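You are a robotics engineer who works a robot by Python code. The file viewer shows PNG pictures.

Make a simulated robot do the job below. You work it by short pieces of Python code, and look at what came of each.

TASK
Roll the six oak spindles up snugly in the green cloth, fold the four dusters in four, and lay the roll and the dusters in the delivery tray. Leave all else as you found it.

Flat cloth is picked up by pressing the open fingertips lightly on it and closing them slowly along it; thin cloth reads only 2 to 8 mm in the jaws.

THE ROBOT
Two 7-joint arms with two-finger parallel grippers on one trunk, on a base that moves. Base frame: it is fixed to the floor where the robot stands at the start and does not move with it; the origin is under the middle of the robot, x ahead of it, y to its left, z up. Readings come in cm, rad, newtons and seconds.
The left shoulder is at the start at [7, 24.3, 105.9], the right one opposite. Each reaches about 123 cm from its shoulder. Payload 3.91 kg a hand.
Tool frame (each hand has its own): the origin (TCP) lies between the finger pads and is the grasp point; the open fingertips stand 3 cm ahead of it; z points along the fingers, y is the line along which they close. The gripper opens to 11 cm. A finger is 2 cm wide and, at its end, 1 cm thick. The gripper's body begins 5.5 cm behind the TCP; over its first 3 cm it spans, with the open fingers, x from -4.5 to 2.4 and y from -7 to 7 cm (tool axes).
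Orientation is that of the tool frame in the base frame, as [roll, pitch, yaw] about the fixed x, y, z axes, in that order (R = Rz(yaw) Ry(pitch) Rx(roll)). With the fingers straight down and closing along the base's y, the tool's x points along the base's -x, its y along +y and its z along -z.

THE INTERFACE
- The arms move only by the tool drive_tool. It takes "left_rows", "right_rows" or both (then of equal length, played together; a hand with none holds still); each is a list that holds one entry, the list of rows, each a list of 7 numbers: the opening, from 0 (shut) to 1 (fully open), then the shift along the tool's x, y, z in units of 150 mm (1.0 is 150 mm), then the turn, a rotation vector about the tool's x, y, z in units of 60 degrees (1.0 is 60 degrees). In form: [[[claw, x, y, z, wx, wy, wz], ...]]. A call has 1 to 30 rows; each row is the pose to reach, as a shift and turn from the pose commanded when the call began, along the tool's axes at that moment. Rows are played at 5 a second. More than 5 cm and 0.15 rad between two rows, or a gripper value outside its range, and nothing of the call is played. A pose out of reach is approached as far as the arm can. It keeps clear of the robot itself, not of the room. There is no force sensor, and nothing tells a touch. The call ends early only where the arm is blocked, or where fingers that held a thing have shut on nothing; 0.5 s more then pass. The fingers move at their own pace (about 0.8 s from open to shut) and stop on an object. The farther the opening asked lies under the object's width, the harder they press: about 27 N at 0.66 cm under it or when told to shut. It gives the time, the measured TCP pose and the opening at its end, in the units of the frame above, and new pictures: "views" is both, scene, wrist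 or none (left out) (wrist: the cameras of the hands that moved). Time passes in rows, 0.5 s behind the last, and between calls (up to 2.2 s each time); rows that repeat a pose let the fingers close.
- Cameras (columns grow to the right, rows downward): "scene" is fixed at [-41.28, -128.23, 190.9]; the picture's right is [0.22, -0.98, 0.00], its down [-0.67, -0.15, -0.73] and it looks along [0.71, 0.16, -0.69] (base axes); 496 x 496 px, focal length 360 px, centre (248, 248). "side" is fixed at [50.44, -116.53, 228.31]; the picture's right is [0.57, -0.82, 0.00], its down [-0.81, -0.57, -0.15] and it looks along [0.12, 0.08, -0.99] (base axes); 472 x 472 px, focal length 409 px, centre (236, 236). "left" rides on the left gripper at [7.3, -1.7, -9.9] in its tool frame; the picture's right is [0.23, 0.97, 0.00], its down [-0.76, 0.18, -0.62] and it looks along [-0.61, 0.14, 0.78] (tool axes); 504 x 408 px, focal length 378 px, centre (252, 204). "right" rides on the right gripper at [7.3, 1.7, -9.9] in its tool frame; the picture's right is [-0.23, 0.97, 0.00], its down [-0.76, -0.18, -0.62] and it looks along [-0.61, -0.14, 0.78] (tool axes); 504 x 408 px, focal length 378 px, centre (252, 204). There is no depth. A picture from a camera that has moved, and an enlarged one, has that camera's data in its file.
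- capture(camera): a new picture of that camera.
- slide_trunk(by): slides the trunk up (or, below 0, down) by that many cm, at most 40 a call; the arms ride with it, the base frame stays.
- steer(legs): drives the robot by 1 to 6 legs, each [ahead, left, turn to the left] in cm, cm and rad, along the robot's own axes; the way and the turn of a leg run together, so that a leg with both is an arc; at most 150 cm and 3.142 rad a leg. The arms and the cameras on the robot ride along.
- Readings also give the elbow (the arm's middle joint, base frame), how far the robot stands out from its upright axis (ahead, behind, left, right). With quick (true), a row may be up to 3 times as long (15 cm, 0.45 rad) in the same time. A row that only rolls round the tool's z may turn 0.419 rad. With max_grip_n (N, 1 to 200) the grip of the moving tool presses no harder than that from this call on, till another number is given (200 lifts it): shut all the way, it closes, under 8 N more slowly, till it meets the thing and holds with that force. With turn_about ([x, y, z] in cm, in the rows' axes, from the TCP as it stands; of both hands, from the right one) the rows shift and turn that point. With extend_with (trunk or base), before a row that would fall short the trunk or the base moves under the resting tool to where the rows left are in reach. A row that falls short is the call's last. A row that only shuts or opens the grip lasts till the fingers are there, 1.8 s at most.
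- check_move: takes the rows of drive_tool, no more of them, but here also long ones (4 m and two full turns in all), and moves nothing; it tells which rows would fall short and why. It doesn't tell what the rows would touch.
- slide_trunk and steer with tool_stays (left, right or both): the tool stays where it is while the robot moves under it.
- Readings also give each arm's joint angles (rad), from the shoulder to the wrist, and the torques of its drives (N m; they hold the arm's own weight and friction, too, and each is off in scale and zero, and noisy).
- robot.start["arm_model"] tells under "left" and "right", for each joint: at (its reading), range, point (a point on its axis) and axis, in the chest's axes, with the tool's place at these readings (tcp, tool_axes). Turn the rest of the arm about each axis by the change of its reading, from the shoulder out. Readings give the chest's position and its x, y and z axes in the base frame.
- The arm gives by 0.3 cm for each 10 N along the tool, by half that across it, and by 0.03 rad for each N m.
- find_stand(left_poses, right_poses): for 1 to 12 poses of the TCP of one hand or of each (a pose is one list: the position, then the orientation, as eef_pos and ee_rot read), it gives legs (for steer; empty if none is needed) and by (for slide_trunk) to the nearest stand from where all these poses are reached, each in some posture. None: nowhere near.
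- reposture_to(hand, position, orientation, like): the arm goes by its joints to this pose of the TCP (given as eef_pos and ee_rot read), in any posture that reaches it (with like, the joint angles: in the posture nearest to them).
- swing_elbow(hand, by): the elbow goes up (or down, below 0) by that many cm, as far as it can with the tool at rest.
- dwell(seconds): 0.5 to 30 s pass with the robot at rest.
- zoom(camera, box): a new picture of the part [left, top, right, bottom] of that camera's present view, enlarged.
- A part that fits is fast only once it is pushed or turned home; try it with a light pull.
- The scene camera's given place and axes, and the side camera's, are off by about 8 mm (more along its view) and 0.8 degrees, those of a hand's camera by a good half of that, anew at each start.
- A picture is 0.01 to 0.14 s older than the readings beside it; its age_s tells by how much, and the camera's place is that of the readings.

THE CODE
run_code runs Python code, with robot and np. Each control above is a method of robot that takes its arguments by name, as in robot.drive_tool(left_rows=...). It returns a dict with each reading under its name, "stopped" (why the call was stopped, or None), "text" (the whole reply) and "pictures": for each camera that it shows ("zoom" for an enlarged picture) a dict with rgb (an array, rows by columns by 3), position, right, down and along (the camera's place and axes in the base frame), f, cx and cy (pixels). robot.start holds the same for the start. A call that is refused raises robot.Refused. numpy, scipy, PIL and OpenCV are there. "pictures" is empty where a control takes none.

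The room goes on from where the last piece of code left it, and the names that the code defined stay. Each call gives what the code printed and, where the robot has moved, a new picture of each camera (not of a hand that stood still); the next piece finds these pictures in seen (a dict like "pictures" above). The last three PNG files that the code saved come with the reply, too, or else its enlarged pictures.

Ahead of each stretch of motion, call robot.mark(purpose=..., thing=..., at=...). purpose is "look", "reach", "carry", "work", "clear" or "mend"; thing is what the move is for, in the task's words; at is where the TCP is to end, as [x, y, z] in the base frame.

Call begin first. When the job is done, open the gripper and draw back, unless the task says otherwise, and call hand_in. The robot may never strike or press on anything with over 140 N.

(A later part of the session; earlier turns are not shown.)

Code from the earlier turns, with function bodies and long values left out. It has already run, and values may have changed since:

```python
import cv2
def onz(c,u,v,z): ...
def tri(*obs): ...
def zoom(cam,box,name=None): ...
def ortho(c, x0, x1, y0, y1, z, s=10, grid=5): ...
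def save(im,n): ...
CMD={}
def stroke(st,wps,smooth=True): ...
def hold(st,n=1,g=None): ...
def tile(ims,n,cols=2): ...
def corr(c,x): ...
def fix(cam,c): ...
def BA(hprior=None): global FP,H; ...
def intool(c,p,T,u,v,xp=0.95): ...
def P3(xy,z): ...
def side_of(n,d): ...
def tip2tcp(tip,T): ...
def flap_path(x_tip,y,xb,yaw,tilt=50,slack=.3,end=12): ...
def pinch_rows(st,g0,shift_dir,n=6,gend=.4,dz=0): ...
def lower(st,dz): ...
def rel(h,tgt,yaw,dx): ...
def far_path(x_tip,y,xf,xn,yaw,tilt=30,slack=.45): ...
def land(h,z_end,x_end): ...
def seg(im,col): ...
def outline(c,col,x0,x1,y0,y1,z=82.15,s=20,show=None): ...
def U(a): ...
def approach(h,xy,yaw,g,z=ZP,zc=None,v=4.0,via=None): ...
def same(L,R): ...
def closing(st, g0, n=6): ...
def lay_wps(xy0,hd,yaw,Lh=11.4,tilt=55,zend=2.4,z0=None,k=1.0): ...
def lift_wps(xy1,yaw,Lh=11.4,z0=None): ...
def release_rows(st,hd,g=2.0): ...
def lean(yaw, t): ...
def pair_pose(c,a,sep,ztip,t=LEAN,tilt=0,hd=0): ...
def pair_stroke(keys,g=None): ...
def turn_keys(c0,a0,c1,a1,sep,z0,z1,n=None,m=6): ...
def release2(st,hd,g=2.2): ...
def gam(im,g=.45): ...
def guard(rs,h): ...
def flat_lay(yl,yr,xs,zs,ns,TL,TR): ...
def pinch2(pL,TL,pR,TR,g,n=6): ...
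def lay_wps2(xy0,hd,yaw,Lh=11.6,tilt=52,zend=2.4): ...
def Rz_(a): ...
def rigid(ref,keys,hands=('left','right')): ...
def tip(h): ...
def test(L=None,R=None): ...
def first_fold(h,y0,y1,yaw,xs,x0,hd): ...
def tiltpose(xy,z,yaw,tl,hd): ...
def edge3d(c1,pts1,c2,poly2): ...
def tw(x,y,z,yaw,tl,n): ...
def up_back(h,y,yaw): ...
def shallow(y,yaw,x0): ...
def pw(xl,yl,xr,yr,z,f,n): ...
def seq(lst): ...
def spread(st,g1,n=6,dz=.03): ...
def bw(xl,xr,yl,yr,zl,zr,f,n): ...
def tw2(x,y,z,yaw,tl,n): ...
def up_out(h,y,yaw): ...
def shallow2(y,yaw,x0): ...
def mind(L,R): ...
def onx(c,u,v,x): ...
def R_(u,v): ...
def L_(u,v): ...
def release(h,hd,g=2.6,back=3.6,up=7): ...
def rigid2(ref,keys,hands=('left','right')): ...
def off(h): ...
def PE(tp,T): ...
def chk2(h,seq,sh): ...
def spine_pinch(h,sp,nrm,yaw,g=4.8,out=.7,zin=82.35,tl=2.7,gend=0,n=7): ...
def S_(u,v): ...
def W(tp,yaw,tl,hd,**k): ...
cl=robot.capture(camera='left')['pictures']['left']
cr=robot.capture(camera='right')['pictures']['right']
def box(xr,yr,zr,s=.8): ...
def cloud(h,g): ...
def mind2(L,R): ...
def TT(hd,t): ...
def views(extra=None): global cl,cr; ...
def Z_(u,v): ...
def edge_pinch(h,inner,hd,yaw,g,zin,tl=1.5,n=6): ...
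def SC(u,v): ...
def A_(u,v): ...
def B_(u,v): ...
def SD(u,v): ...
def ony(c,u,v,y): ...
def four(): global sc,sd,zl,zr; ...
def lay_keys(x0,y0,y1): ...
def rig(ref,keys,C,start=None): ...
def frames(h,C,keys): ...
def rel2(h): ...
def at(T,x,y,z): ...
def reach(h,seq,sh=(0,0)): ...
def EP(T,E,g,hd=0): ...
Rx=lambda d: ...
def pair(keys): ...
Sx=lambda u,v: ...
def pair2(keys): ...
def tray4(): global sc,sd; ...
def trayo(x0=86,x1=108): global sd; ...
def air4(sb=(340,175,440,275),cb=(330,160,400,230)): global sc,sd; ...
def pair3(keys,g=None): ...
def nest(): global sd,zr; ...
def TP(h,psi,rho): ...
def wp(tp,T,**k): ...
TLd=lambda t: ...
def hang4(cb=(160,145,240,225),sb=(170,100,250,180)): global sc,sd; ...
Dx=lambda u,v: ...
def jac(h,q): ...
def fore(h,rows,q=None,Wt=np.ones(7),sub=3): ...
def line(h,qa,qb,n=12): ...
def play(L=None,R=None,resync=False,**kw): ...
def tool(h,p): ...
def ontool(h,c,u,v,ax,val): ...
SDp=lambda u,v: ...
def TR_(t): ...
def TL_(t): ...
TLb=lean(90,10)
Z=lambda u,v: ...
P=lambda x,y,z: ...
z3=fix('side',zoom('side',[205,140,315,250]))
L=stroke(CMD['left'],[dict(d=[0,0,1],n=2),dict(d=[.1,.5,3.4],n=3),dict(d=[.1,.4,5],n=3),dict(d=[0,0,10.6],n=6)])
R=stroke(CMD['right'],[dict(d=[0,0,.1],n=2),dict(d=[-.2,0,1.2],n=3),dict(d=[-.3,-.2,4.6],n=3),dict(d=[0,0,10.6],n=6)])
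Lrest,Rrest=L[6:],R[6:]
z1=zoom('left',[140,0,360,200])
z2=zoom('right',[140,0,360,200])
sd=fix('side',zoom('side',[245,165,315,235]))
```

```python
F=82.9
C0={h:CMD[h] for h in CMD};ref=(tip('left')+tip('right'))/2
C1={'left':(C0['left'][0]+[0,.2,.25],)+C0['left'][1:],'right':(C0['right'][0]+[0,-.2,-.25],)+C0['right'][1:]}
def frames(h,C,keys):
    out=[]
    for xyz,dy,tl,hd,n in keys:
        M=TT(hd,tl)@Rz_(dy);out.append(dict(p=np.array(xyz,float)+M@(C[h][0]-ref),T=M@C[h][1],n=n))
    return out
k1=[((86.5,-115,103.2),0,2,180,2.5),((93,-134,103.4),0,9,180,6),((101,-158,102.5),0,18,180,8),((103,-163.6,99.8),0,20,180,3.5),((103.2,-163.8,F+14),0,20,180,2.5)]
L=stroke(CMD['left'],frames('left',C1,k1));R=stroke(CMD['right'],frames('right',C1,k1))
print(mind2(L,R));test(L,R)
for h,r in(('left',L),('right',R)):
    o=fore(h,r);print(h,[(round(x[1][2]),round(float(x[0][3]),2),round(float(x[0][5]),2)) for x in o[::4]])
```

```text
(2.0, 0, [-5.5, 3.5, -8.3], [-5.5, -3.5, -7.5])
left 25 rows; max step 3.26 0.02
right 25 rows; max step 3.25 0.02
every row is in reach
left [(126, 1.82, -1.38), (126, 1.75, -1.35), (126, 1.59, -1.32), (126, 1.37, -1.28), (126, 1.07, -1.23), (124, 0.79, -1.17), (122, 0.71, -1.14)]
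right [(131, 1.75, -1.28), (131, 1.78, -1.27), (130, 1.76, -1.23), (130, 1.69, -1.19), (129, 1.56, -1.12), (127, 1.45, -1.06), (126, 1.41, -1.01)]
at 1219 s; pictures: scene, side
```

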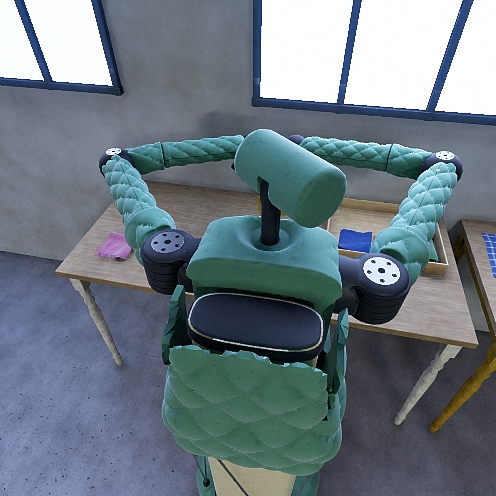

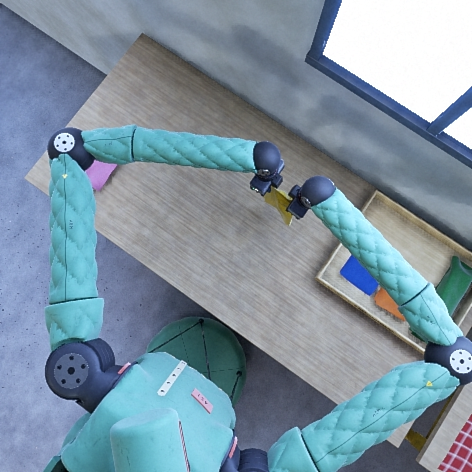

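```python
robot.mark(purpose='carry',thing='yellow duster',at=L[-1][0].round(1).tolist())
try: play(L=L,R=R)
except RuntimeError as e: print(e)
print(tip('left'),tip('right'))
sd=fix('side',zoom('side',[365,215,455,305]));sc=fix('scene',zoom('scene',[345,165,435,255]))
views([gam(cv2.resize(i['rgb'],None,fx=1.5,fy=1.5),.7) for i in (sd,sc)])
```

```text
left at [ 102.34 -158.76   99.5 ] err [ 0.12 -0.18  0.07] rot err [0.003, -0.001, -0.0] gap 0.52 elbow [66.7, -113.5, 123.0] t 1225.5
right at [ 102.19 -168.98   99.92] err [0.04 0.04 0.  ] rot err [0.002, -0.0, 0.0] gap 0.9 elbow [48.1, -189.1, 126.2] t 1225.5
[ 103.24 -159.1    96.66] [ 103.16 -168.5    97.14]
at 1226 s; pictures: scene, right, left, side, b.png
```

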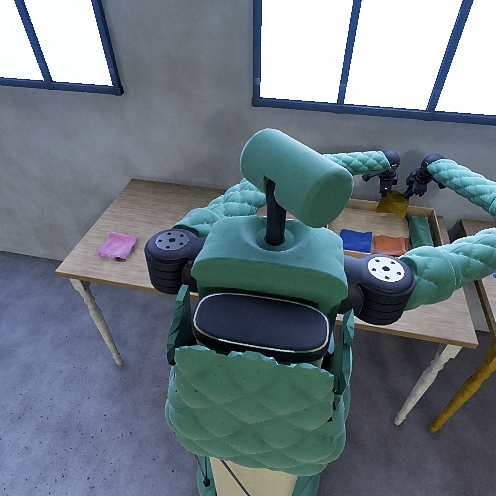

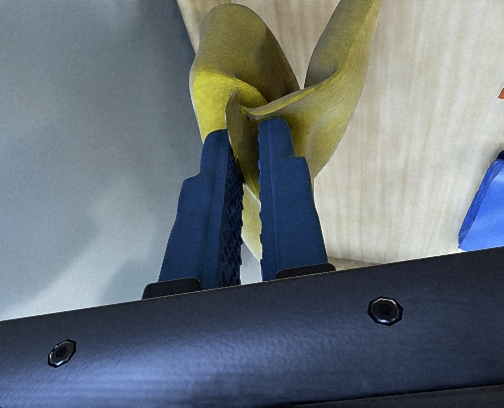

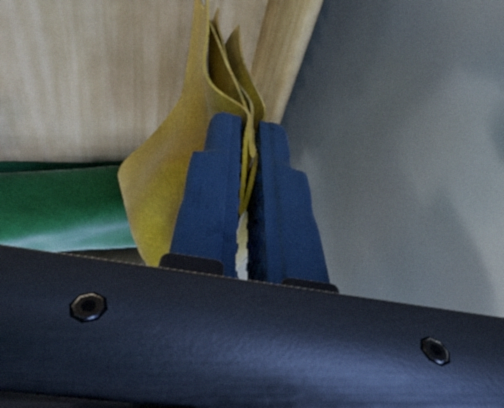

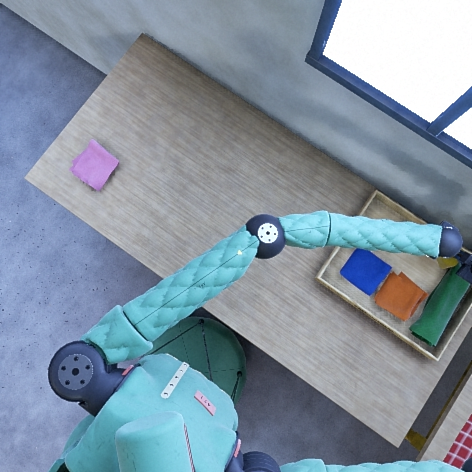

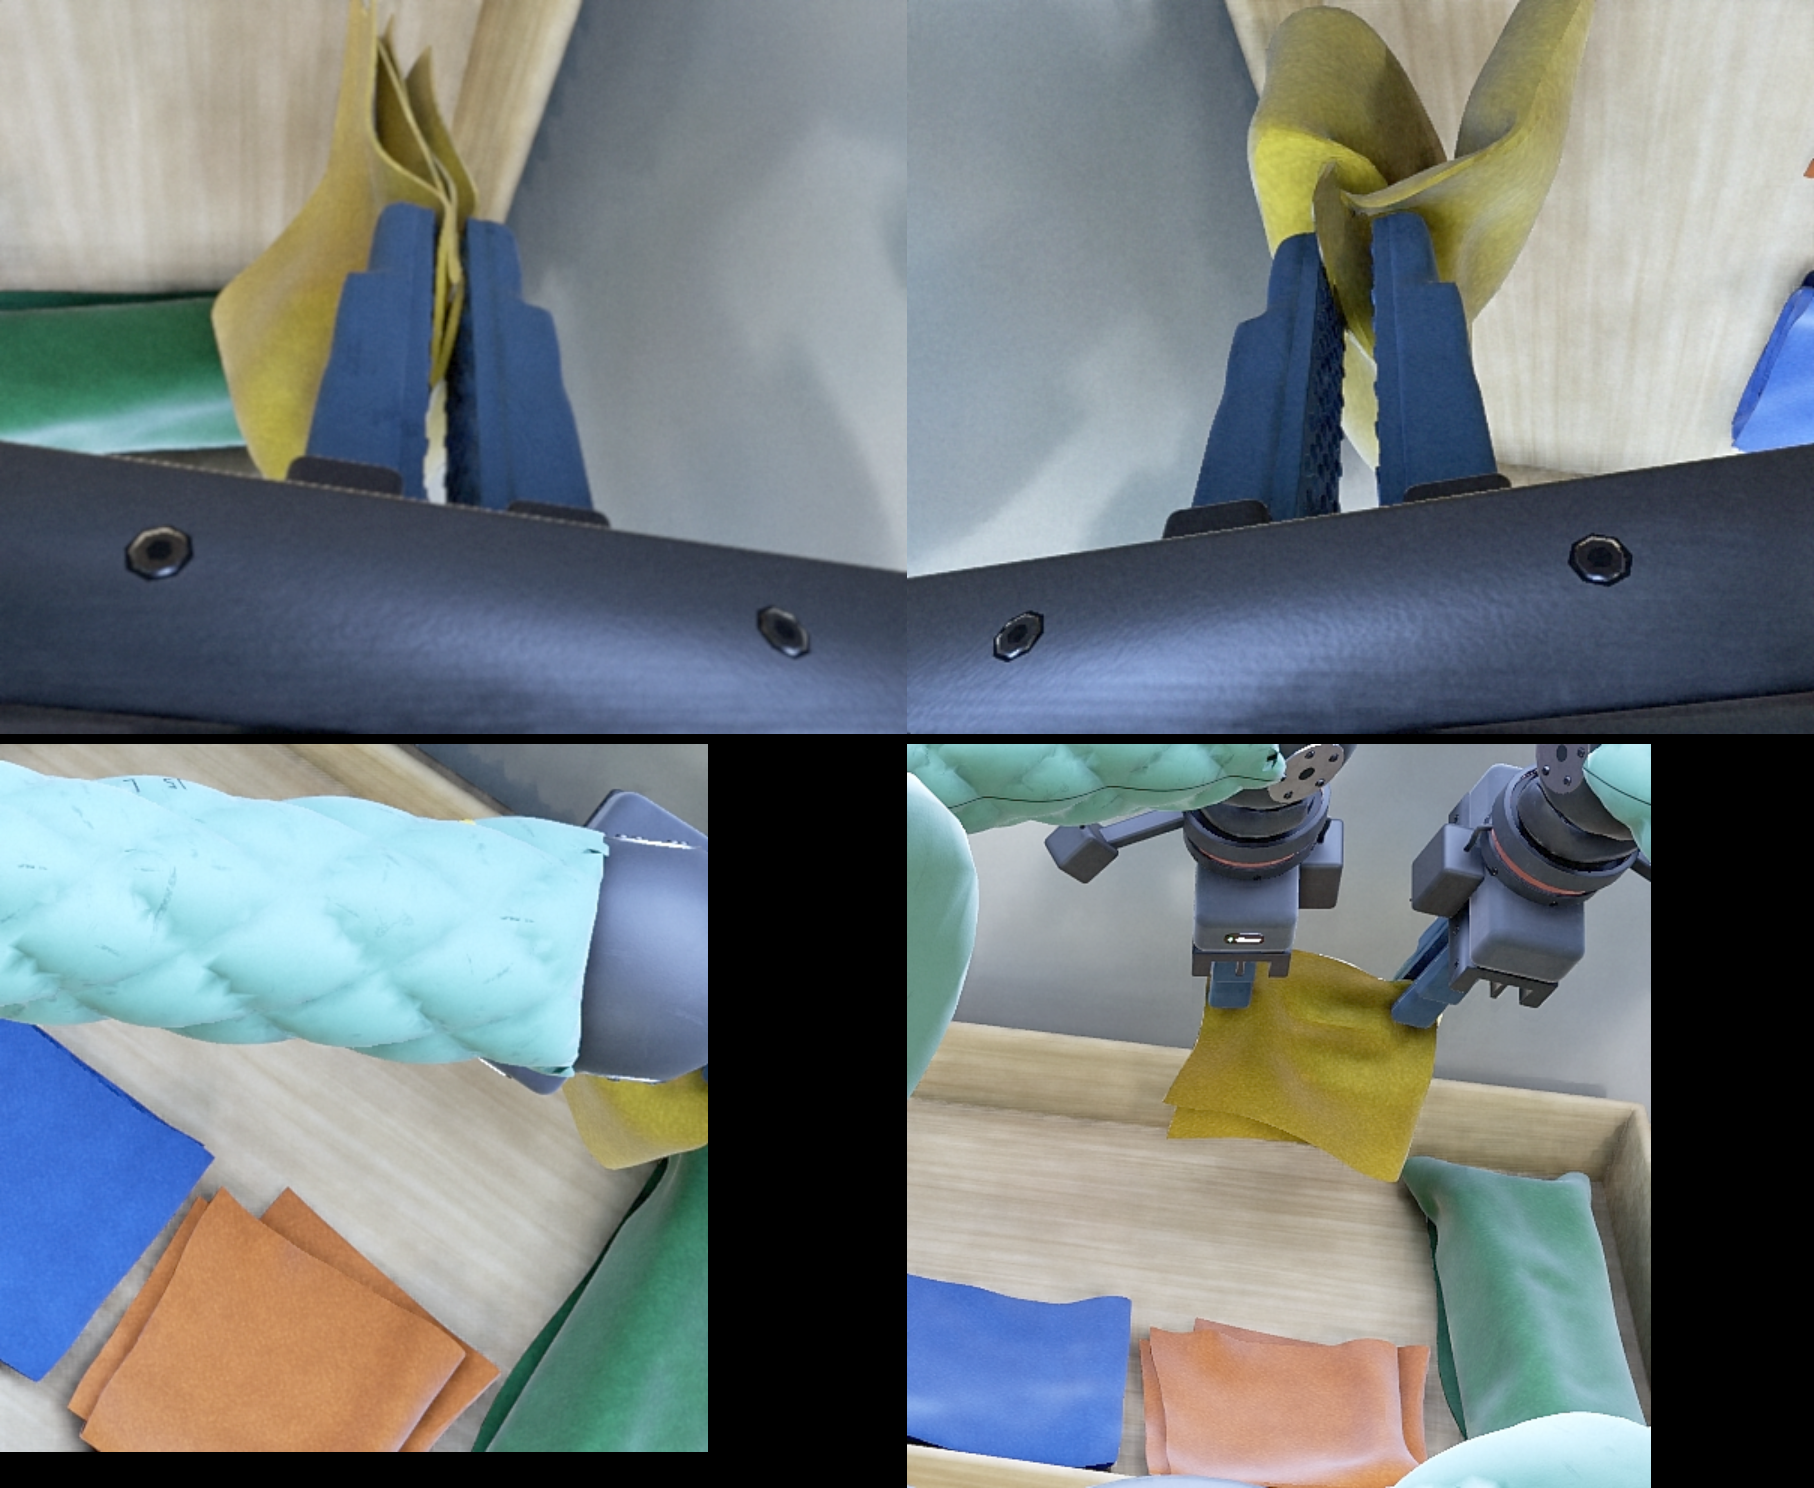

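```python
print('crease -x corner',tri((sc,*Sx(1398,1182)),(sd,*Dx(612,1168)),(cl,*L_(213,310))))
print('outer -x corner',tri((sc,*Sx(1165,1102)),(cl,*L_(362,-15))))
print('inner -x corner',tri((sc,*Sx(1168,1138)),(cl,*L_(380,0))))
for q in((390,33),(430,46)): print(q,[ony(cl,*L_(*q),y).round(1).tolist() for y in(-156,-157,-158)])
for q in((1310,8),(1270,30),(1390,60)): print('R',q,[onz(cr,*R_(*q),z).round(1).tolist() for z in(86.5,87.5,88.5)])
print('roll',[onz(sc,*Sx(*q),z).round(1).tolist() for q,z in(((1403,1168),85),((1425,1215),83.5),((1432,1290),83))])
```

```text
crease -x corner (array([  99.34, -169.88,   87.98]), [0.36, 0.36, 0.64])
outer -x corner (array([ 102.87, -157.32,   89.03]), [0.43, 0.43])
inner -x corner (array([ 104.35, -158.64,   85.68]), [0.12, 0.12])
(390, 33) [[102.3, -156.0, 93.5], [103.0, -157.0, 91.2], [103.7, -158.0, 89.0]]
(430, 46) [[103.0, -156.0, 93.9], [103.8, -157.0, 91.7], [104.7, -158.0, 89.5]]
R (1310, 8) [[108.2, -169.7, 86.5], [107.7, -170.1, 87.5], [107.2, -170.5, 88.5]]
R (1270, 30) [[109.8, -169.1, 86.5], [109.2, -169.5, 87.5], [108.7, -170.0, 88.5]]
R (1390, 60) [[105.8, -167.8, 86.5], [105.4, -168.3, 87.5], [105.0, -168.8, 88.5]]
roll [[105.2, -171.9, 85.0], [103.1, -173.3, 83.5], [97.0, -173.2, 83.0]]
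at 1226 s; pictures: none, as the robot has not moved
```

```python
C2={'left':(C0['left'][0]+[0,.2,.45],)+C0['left'][1:],'right':(C0['right'][0]+[0,-.2,-.45],)+C0['right'][1:]}
k2=[((104.8,-163.1,F+11.9),0,24,180,3),((106.9,-163.0,F+10.7),0,28,180,3.5)]
L=stroke(CMD['left'],frames('left',C2,k2));R=stroke(CMD['right'],frames('right',C2,k2))
print(mind2(L,R));test(L,R)
try: play(L=L,R=R)
except RuntimeError as e: print(e)
print(tip('left'),tip('right'))
def trv():
    global sd,sc
    sd=fix('side',zoom('side',[385,220,465,300]));sc=fix('scene',zoom('scene',[360,180,425,245]))
    views([gam(cv2.resize(i['rgb'],None,fx=1.5,fy=1.5),.7) for i in (sd,sc)])
trv()
```

```text
(2.22, 8, [-5.5, 2.7, -7.5], [-5.5, -2.7, -7.5])
left 9 rows; max step 0.77 0.022
right 9 rows; max step 0.89 0.022
every row is in reach
left at [ 105.59 -158.03   96.28] err [ 0.1  -0.25  0.13] rot err [0.004, -0.003, -0.003] gap 0.52 elbow [66.4, -114.0, 121.4] t 1227.7
right at [ 105.55 -168.17   96.27] err [0.01 0.05 0.  ] rot err [-0.002, 0.001, 0.001] gap 0.9 elbow [49.6, -187.9, 124.5] t 1227.7
[ 106.87 -158.3    93.54] [ 106.93 -167.7    93.66]
at 1229 s; pictures: scene, right, left, side, b.png
```

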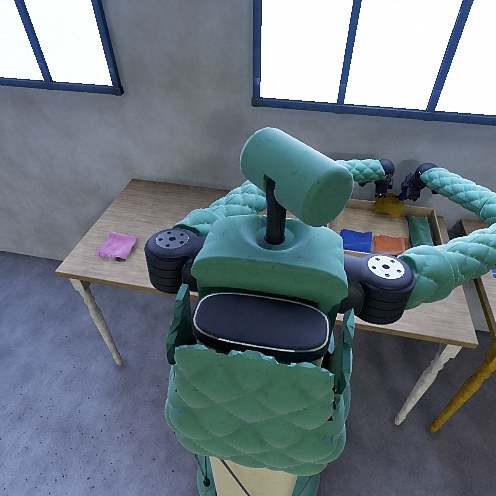

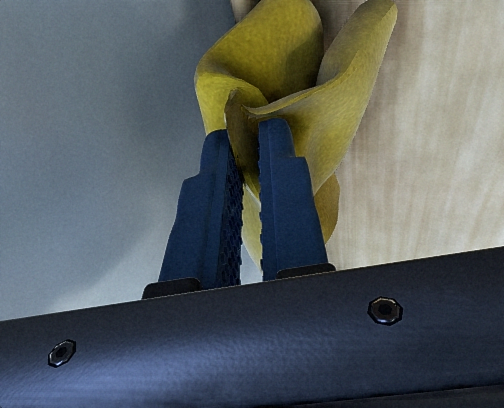

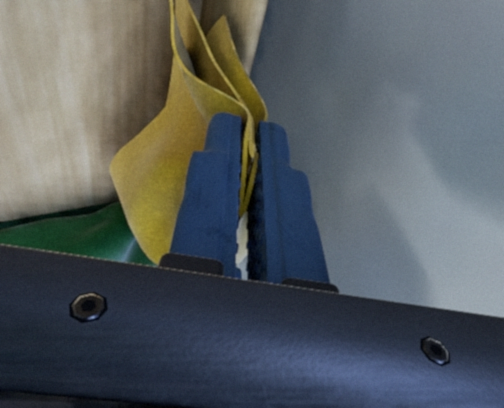

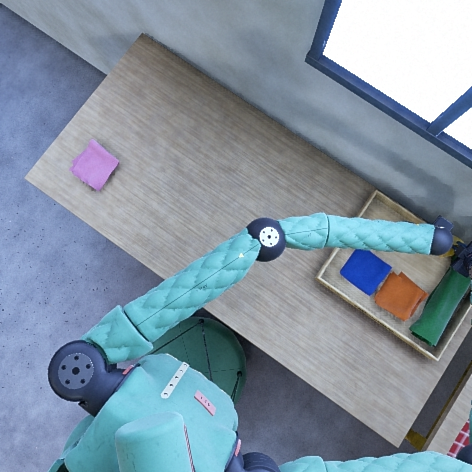

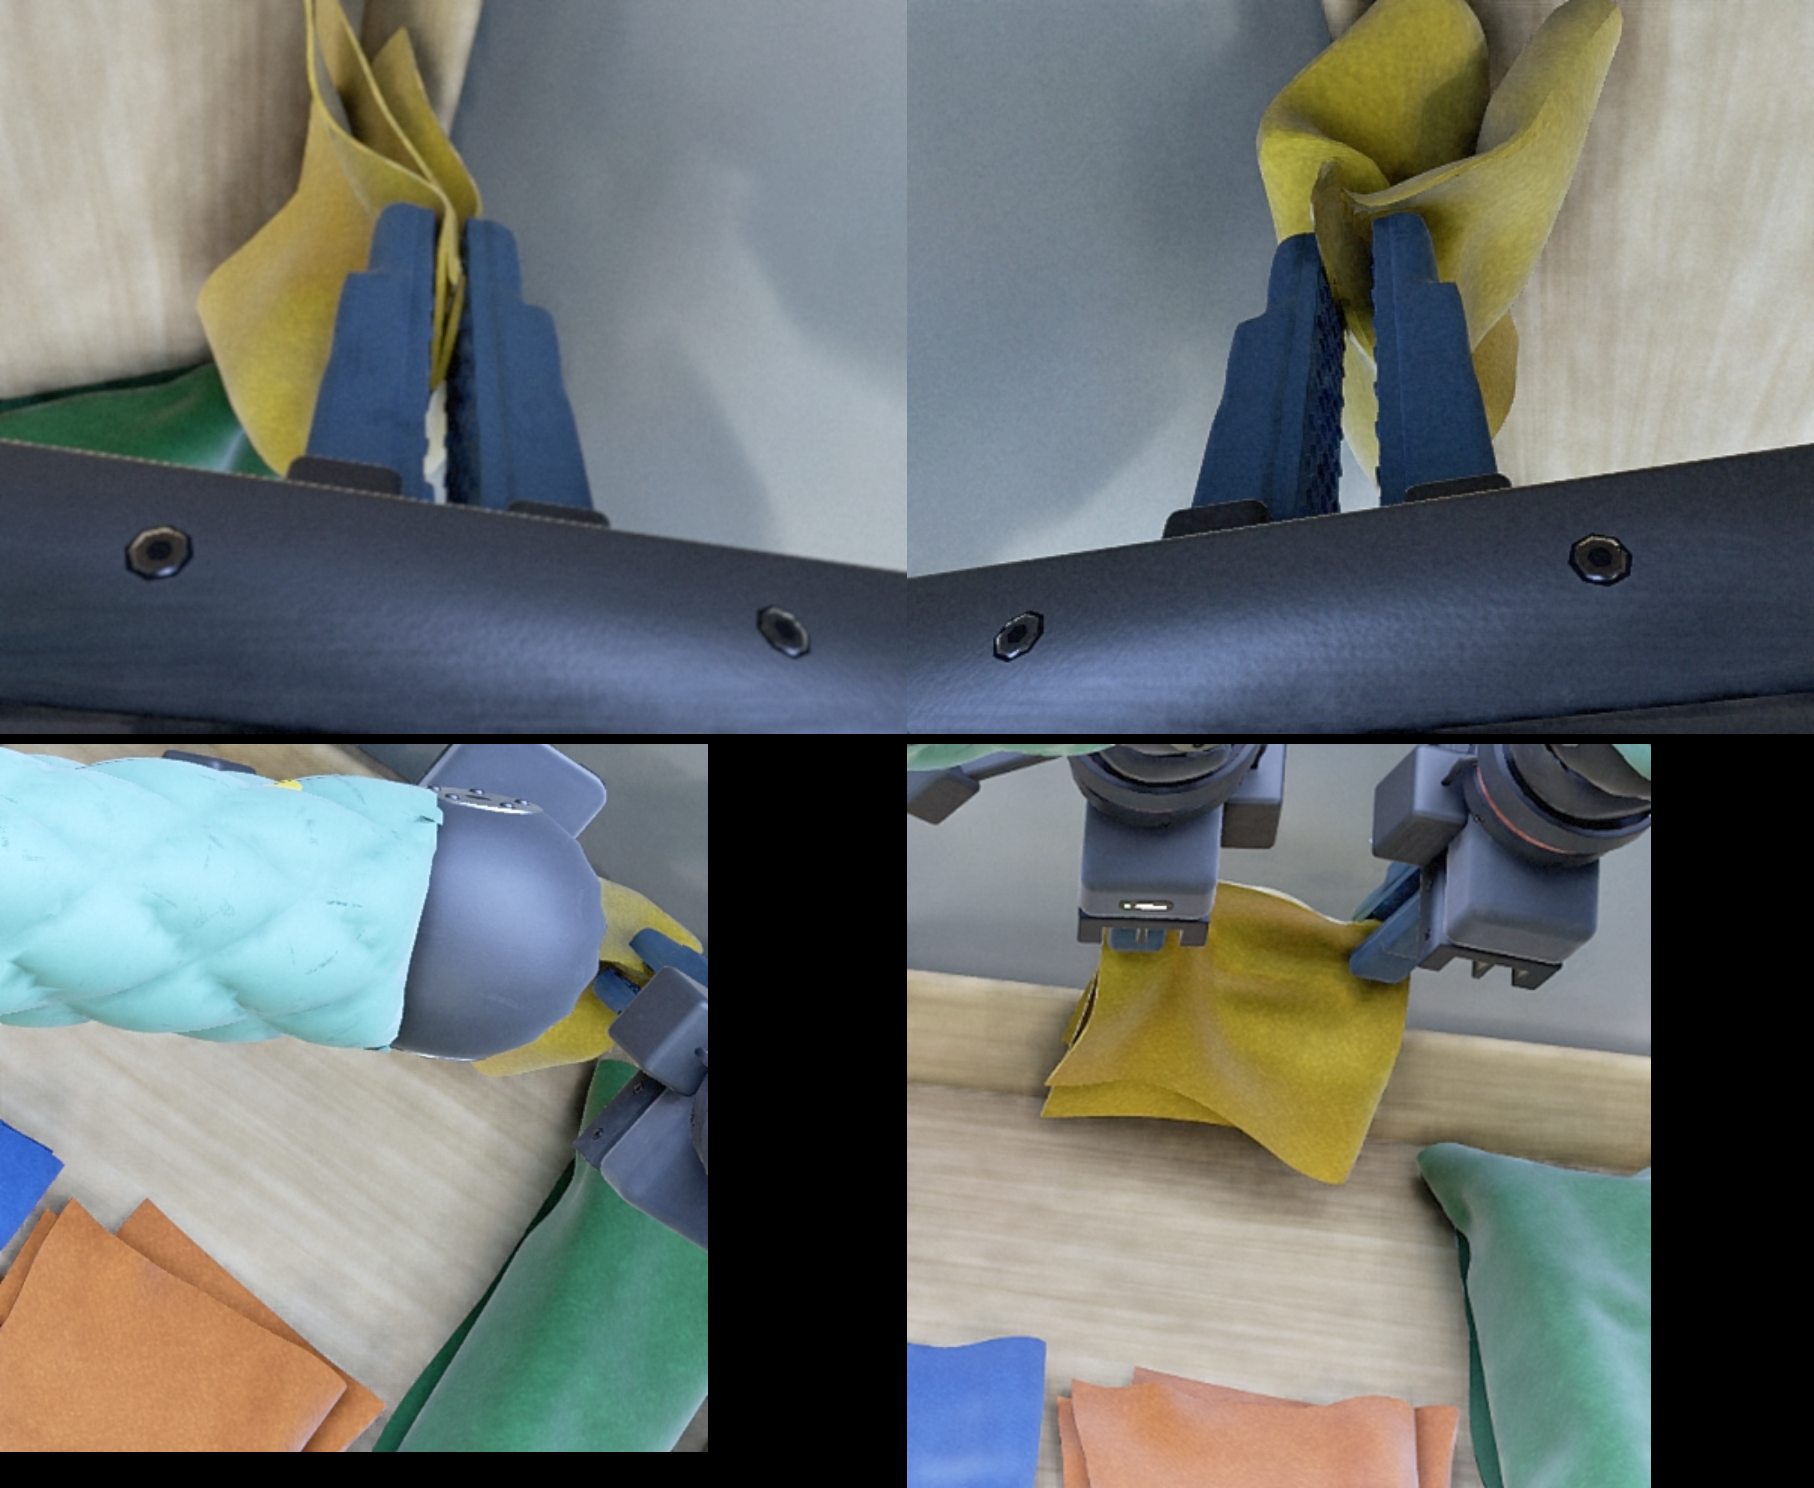

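```python
print('crease -x corner',tri((sc,*Sx(1340,1182)),(sd,*Dx(478,1072)),(cl,*L_(198,305))), tri((cl,*L_(198,305)),(cr,*R_(1600,5))))
print('shoulder',tri((cr,*R_(1540,135)),(sc,*Sx(1400,1030))))
print('open corners',[ony(sc,*Sx(*q),y).round(1).tolist() for q in((1045,1084),(1041,1115)) for y in(-155.5,-156.5)])
print('hem mid',[onx(sc,*Sx(1200,1105),x).round(1).tolist() for x in(104,106)])
```

```text
crease -x corner (array([ 103.56, -168.3 ,   84.38]), [0.37, 0.3, 0.37]) (array([ 103.86, -168.7 ,   83.76]), [0.5, 0.5])
shoulder (array([ 104.05, -169.3 ,   91.54]), [0.44, 0.44])
open corners [[99.9, -155.5, 90.3], [105.0, -156.5, 86.6], [98.9, -155.5, 89.5], [104.1, -156.5, 85.8]]
hem mid [[104.0, -162.5, 87.2], [106.0, -162.9, 85.8]]
at 1229 s; pictures: none, as the robot has not moved
```

```python
C3={'left':(C0['left'][0]+[0,.2,.15],)+C0['left'][1:],'right':(C0['right'][0]+[0,-.2,-.15],)+C0['right'][1:]}
k3=[((106.8,-163.0,F+9.3),0,28,180,2),((105.2,-163.0,F+8.1),0,29,180,2.2),((102.6,-163.0,F+7.1),0,30,180,2.6)]
L=stroke(CMD['left'],frames('left',C3,k3));R=stroke(CMD['right'],frames('right',C3,k3))
print(mind2(L,R))
try: play(L=L,R=R)
except RuntimeError as e: print(e)
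print(tip('left'),tip('right'));trv()
```

```text
(2.22, 0, [-5.5, 3.5, -7.5], [-5.5, -3.5, -7.5])
left at [ 101.38 -157.96   92.33] err [ 0.13 -0.18  0.09] rot err [-0.003, -0.002, 0.0] gap 0.52 elbow [67.2, -111.2, 120.6] t 1230.9
right at [ 101.13 -168.17   92.92] err [0.13 0.05 0.04] rot err [0.001, 0.003, 0.001] gap 0.9 elbow [46.4, -190.2, 123.6] t 1230.9
[ 102.73 -158.3    89.68] [ 102.47 -167.7    90.32]
at 1231 s; pictures: scene, right, left, side, b.png
```

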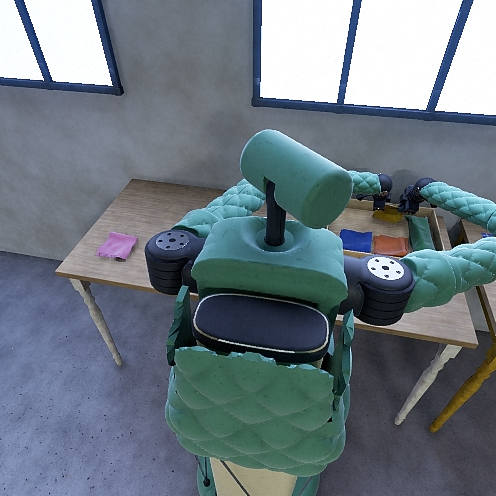

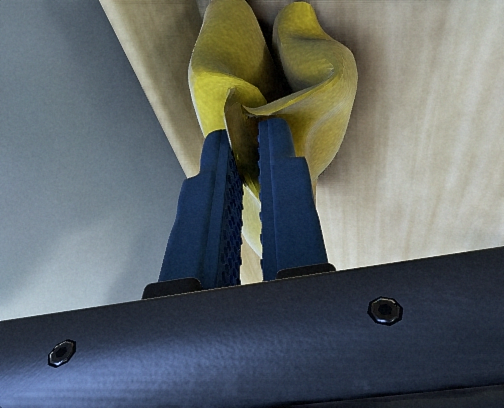

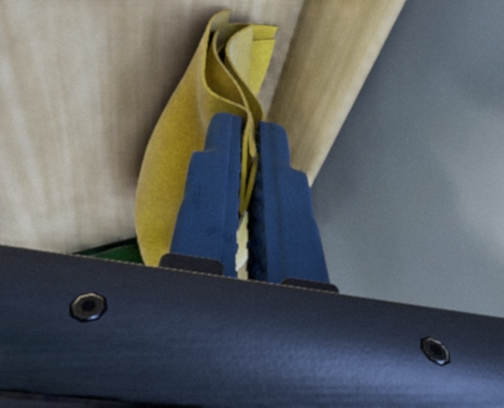

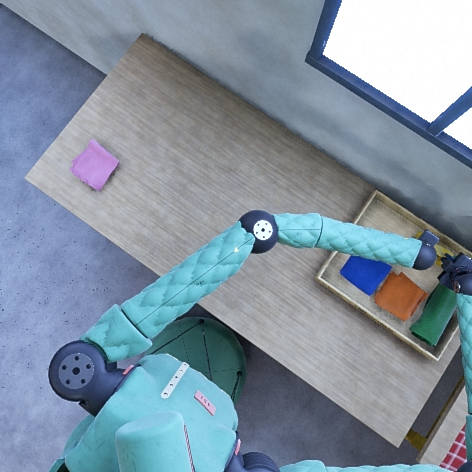

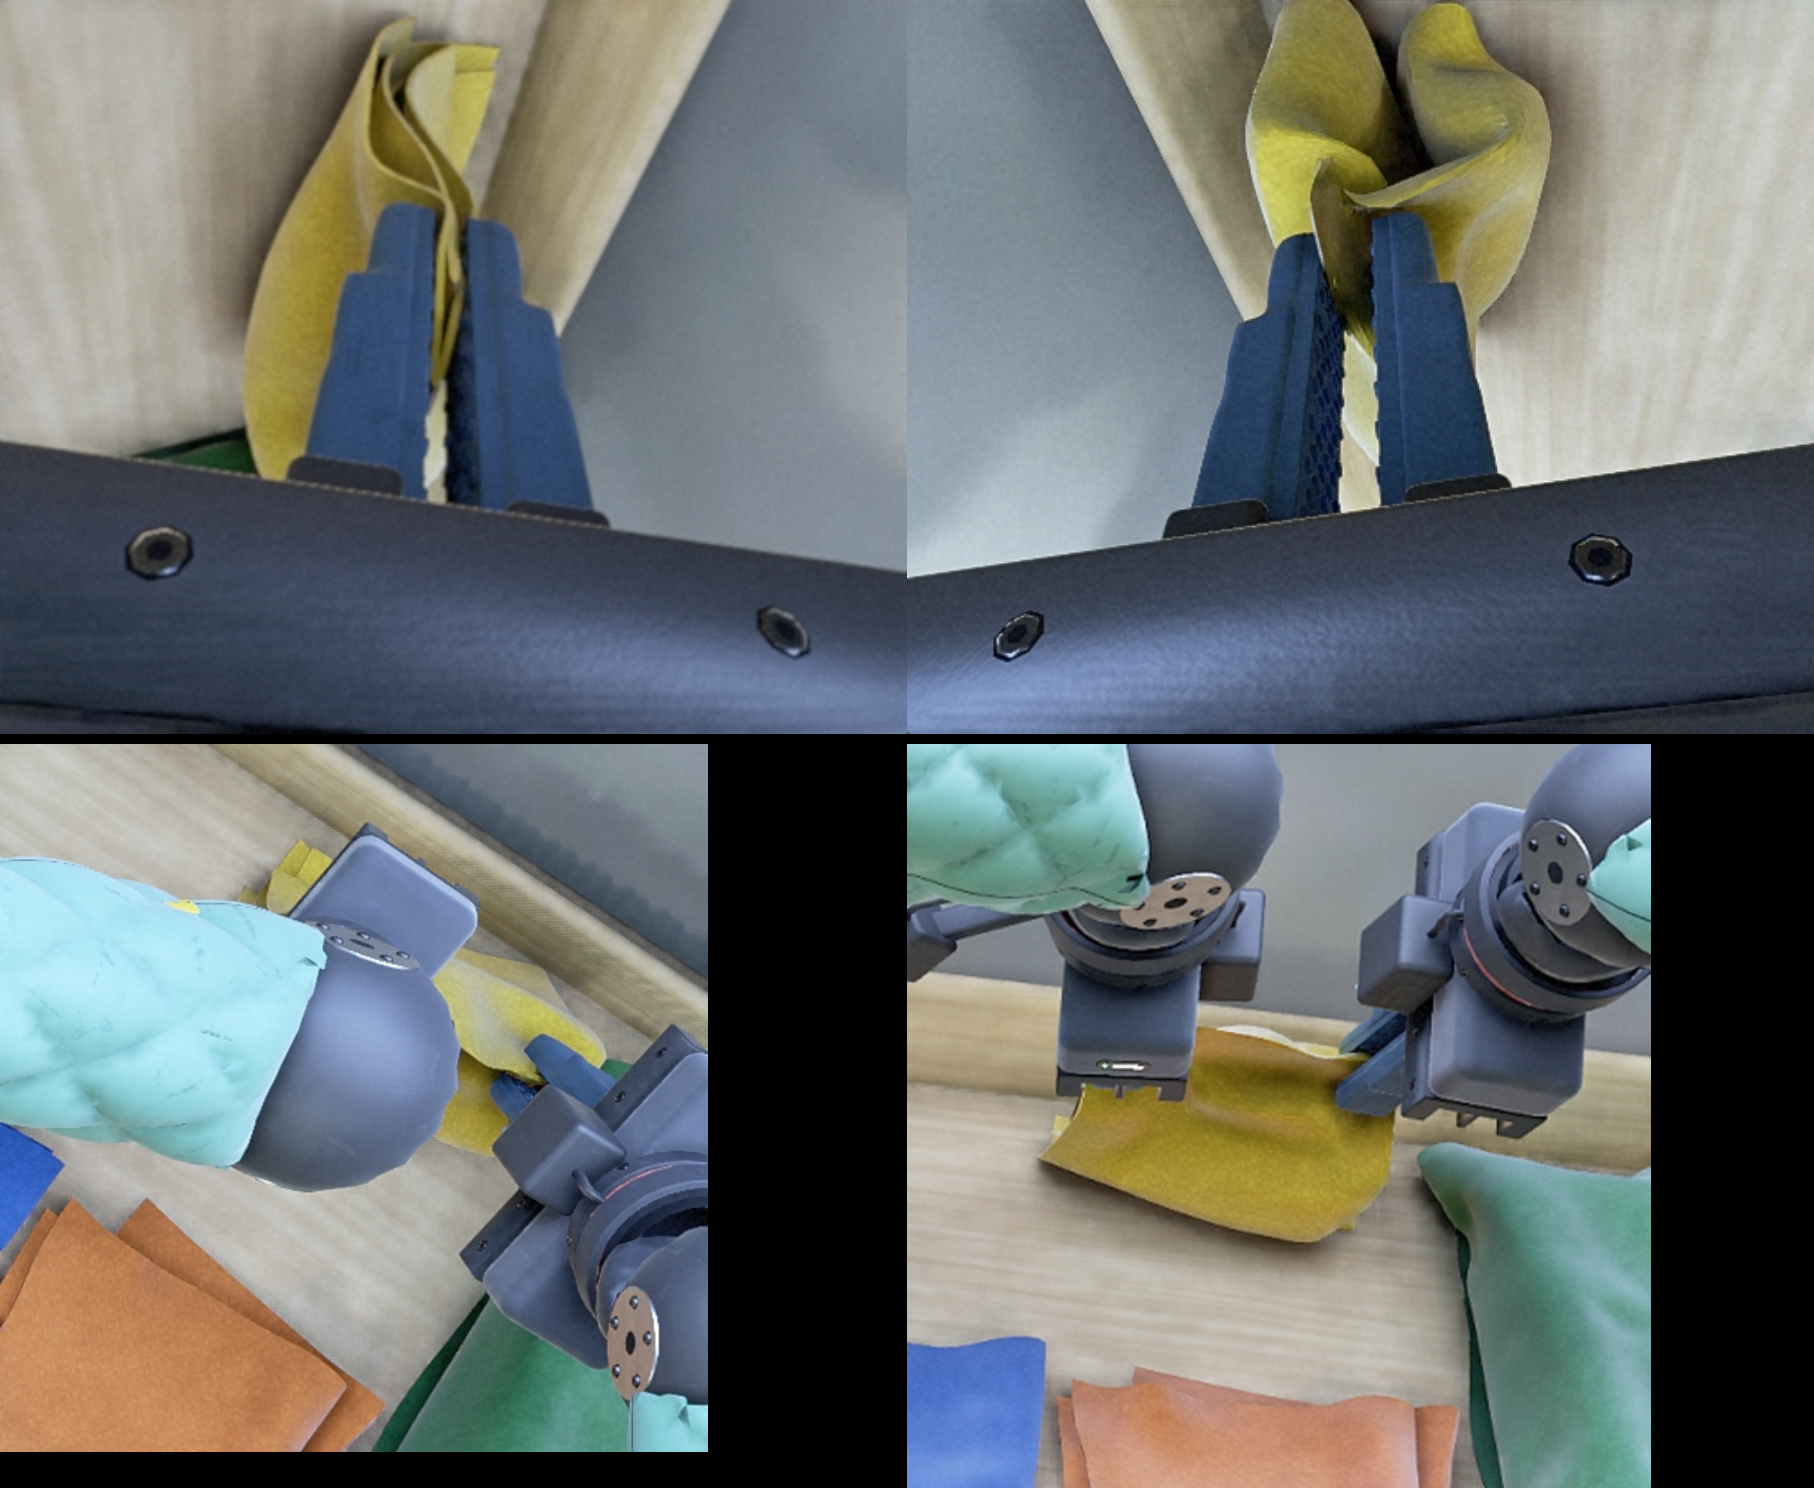

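```python
print([onz(cl,*L_(*q),F+.3).round(1).tolist() for q in((385,55),(413,20),(499,48),(494,71))])
k4=[((99.2,-163.0,F+5.9),0,31,180,2.8),((96.4,-163.0,F+4.2),0,32,180,2.6)]
L=stroke(CMD['left'],frames('left',C3,k4));R=stroke(CMD['right'],frames('right',C3,k4))
try: play(L=L,R=R)
except RuntimeError as e: print(e)
print(tip('left'),tip('right'));trv()
```

```text
[[104.0, -157.3, 83.2], [104.6, -156.4, 83.2], [107.5, -157.2, 83.2], [107.5, -157.9, 83.2]]
right wrist nearly straight 0.68 elbow forecast 123
left at [  95.28 -157.78   89.64] err [ 0.06 -0.    0.2 ] rot err [-0.0, -0.004, 0.001] gap 0.52 elbow [67.8, -108.6, 120.3] t 1233.4
right at [  95.04 -168.17   90.1 ] err [0.1  0.05 0.03] rot err [0.006, 0.003, 0.001] gap 0.9 elbow [41.9, -192.8, 123.0] t 1233.4
left at [  95.08 -157.76   89.43] err [0.11 0.02 0.14] rot err [-0.0, -0.002, 0.001] gap 0.52 elbow [67.8, -108.6, 120.2] t 1234.0
right at [  94.76 -168.15   89.96] err [0.06 0.07 0.04] rot err [0.006, 0.002, 0.001] gap 0.9 elbow [41.7, -192.8, 122.9] t 1234.0
[  96.54 -158.3    86.79] [  96.26 -167.7    87.41]
at 1234 s; pictures: scene, right, left, side, b.png
```

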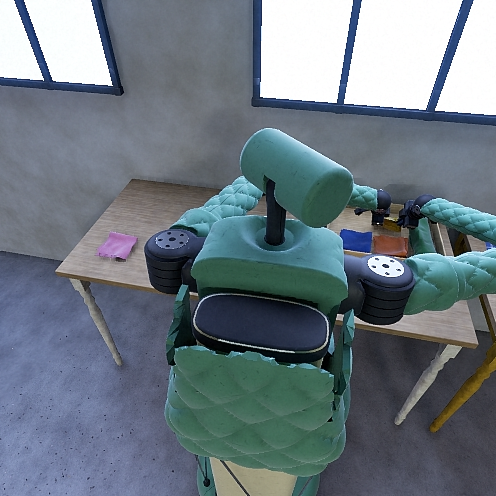

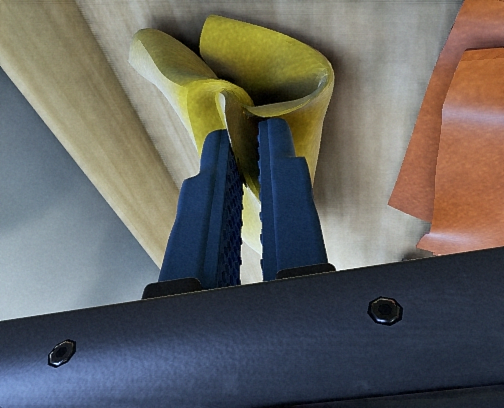

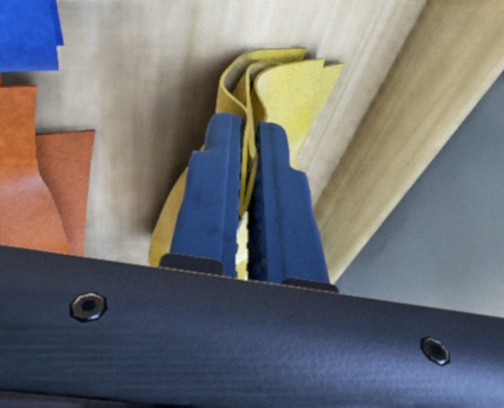

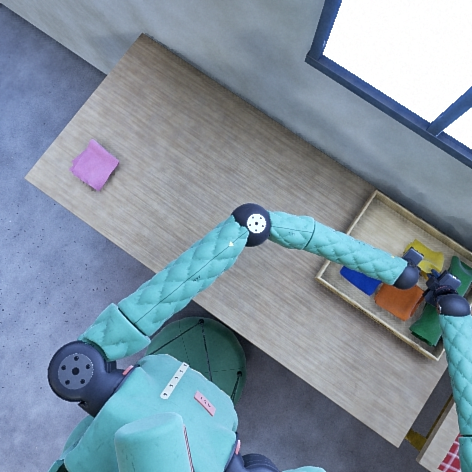

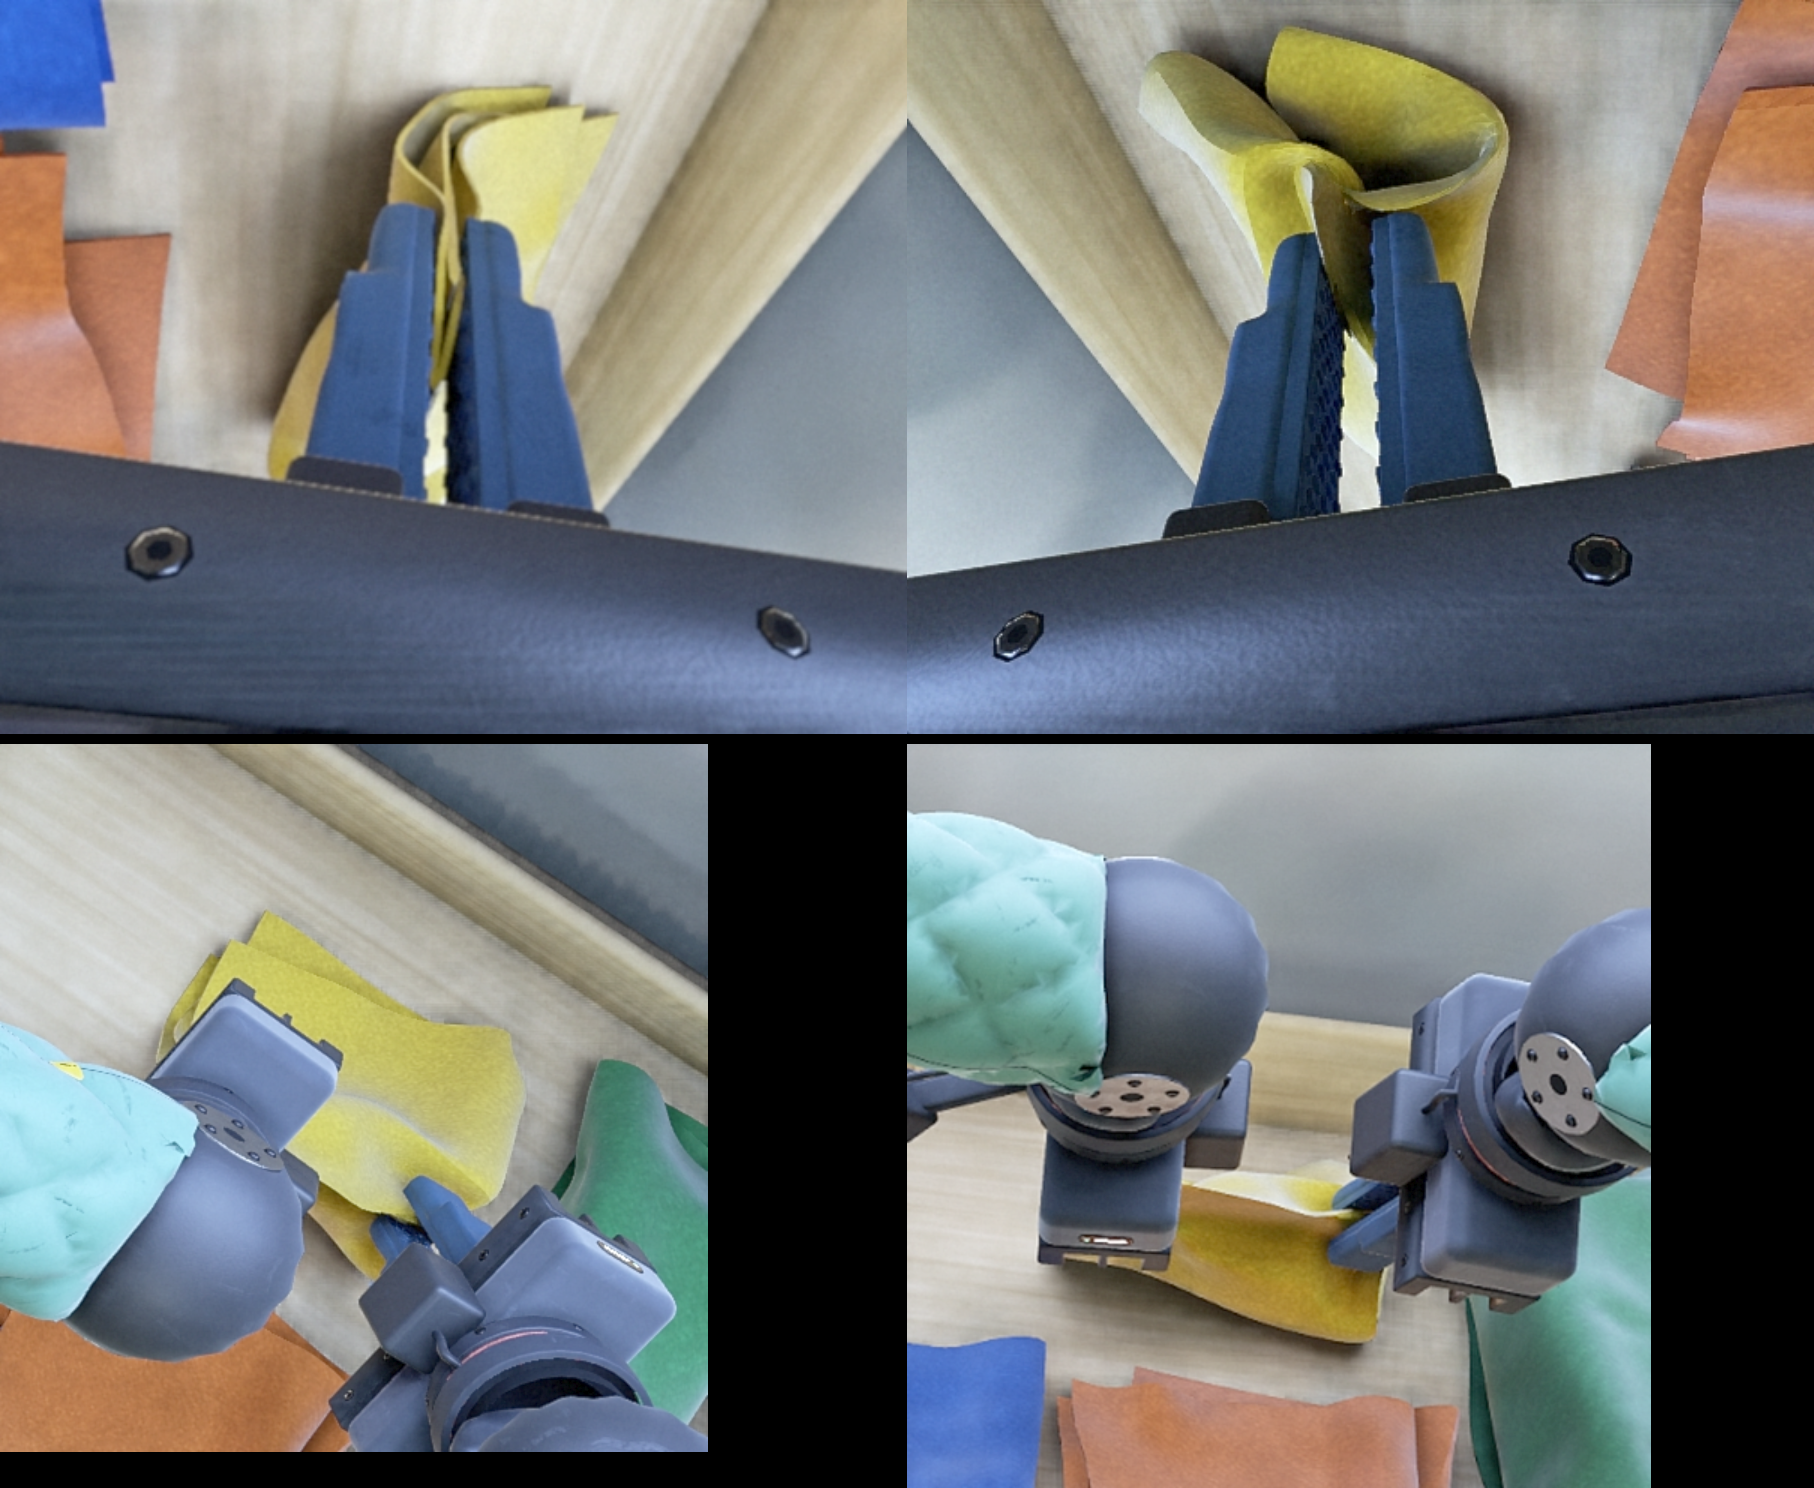

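```python
print('open',[onz(cl,*L_(*q),F+.3).round(1).tolist() for q in((550,88),(583,107),(617,113))])
print('crease',[onz(cr,*R_(*q),z).round(1).tolist() for q,z in(((1283,27),F+.6),((1160,52),F+1.5),((1505,125),F+1.5))])
z1=zoom('left',[200,20,380,160]);save(gam(cv2.resize(z1['rgb'],None,fx=2.5,fy=2.5),.8),'a.png')
```

```text
open [[101.3, -156.6, 83.2], [102.7, -157.3, 83.2], [104.1, -157.5, 83.2]]
crease [[100.0, -170.9, 83.5], [103.4, -170.6, 84.4], [94.2, -169.3, 84.4]]
at 1234 s; pictures: a.png
```

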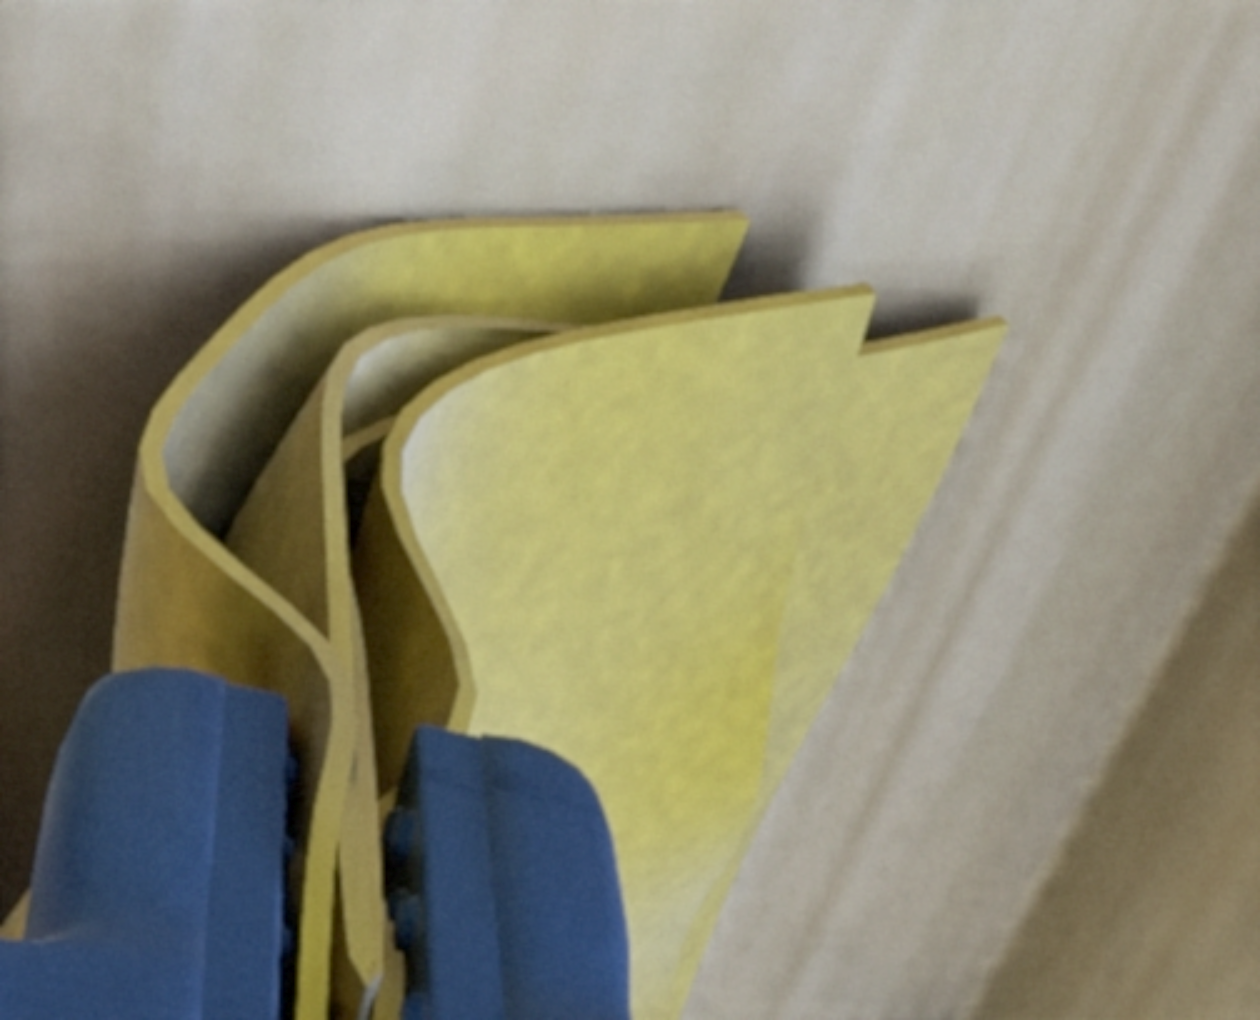

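```python
k5=[((95.9,-163.0,F+3.4),0,36,180,2.5),((95.7,-163.0,F+2.7),0,40,180,2.2)]
L=stroke(CMD['left'],frames('left',C3,k5));R=stroke(CMD['right'],frames('right',C3,k5))
print(mind2(L,R))
for h,r in(('left',L),('right',R)):
    w=r[-1][0]+cloud(h,r[-1][2])@r[-1][1].T;k=w[:,1]<-172.5
    print(h,'min z',w[:,2].min().round(1),'over roll',w[k,2].min().round(1) if k.any() else None,fore(h,r)[-1][1].round(),fore(h,r)[-1][0].round(2))
```

```text
(2.32, 6, [-5.5, -3.5, -7.5], [-5.5, 3.5, -7.5])
left min z 84.5 over roll None [  68. -110.  119.] [ 1.43 -0.2  -1.92  1.15  0.81 -0.99  0.07]
right min z 85.1 over roll 90.0 [  41. -194.  121.] [ 1.34  1.2  -1.75  1.71  1.02 -0.54 -0.78]
at 1234 s; pictures: none, as the robot has not moved
```

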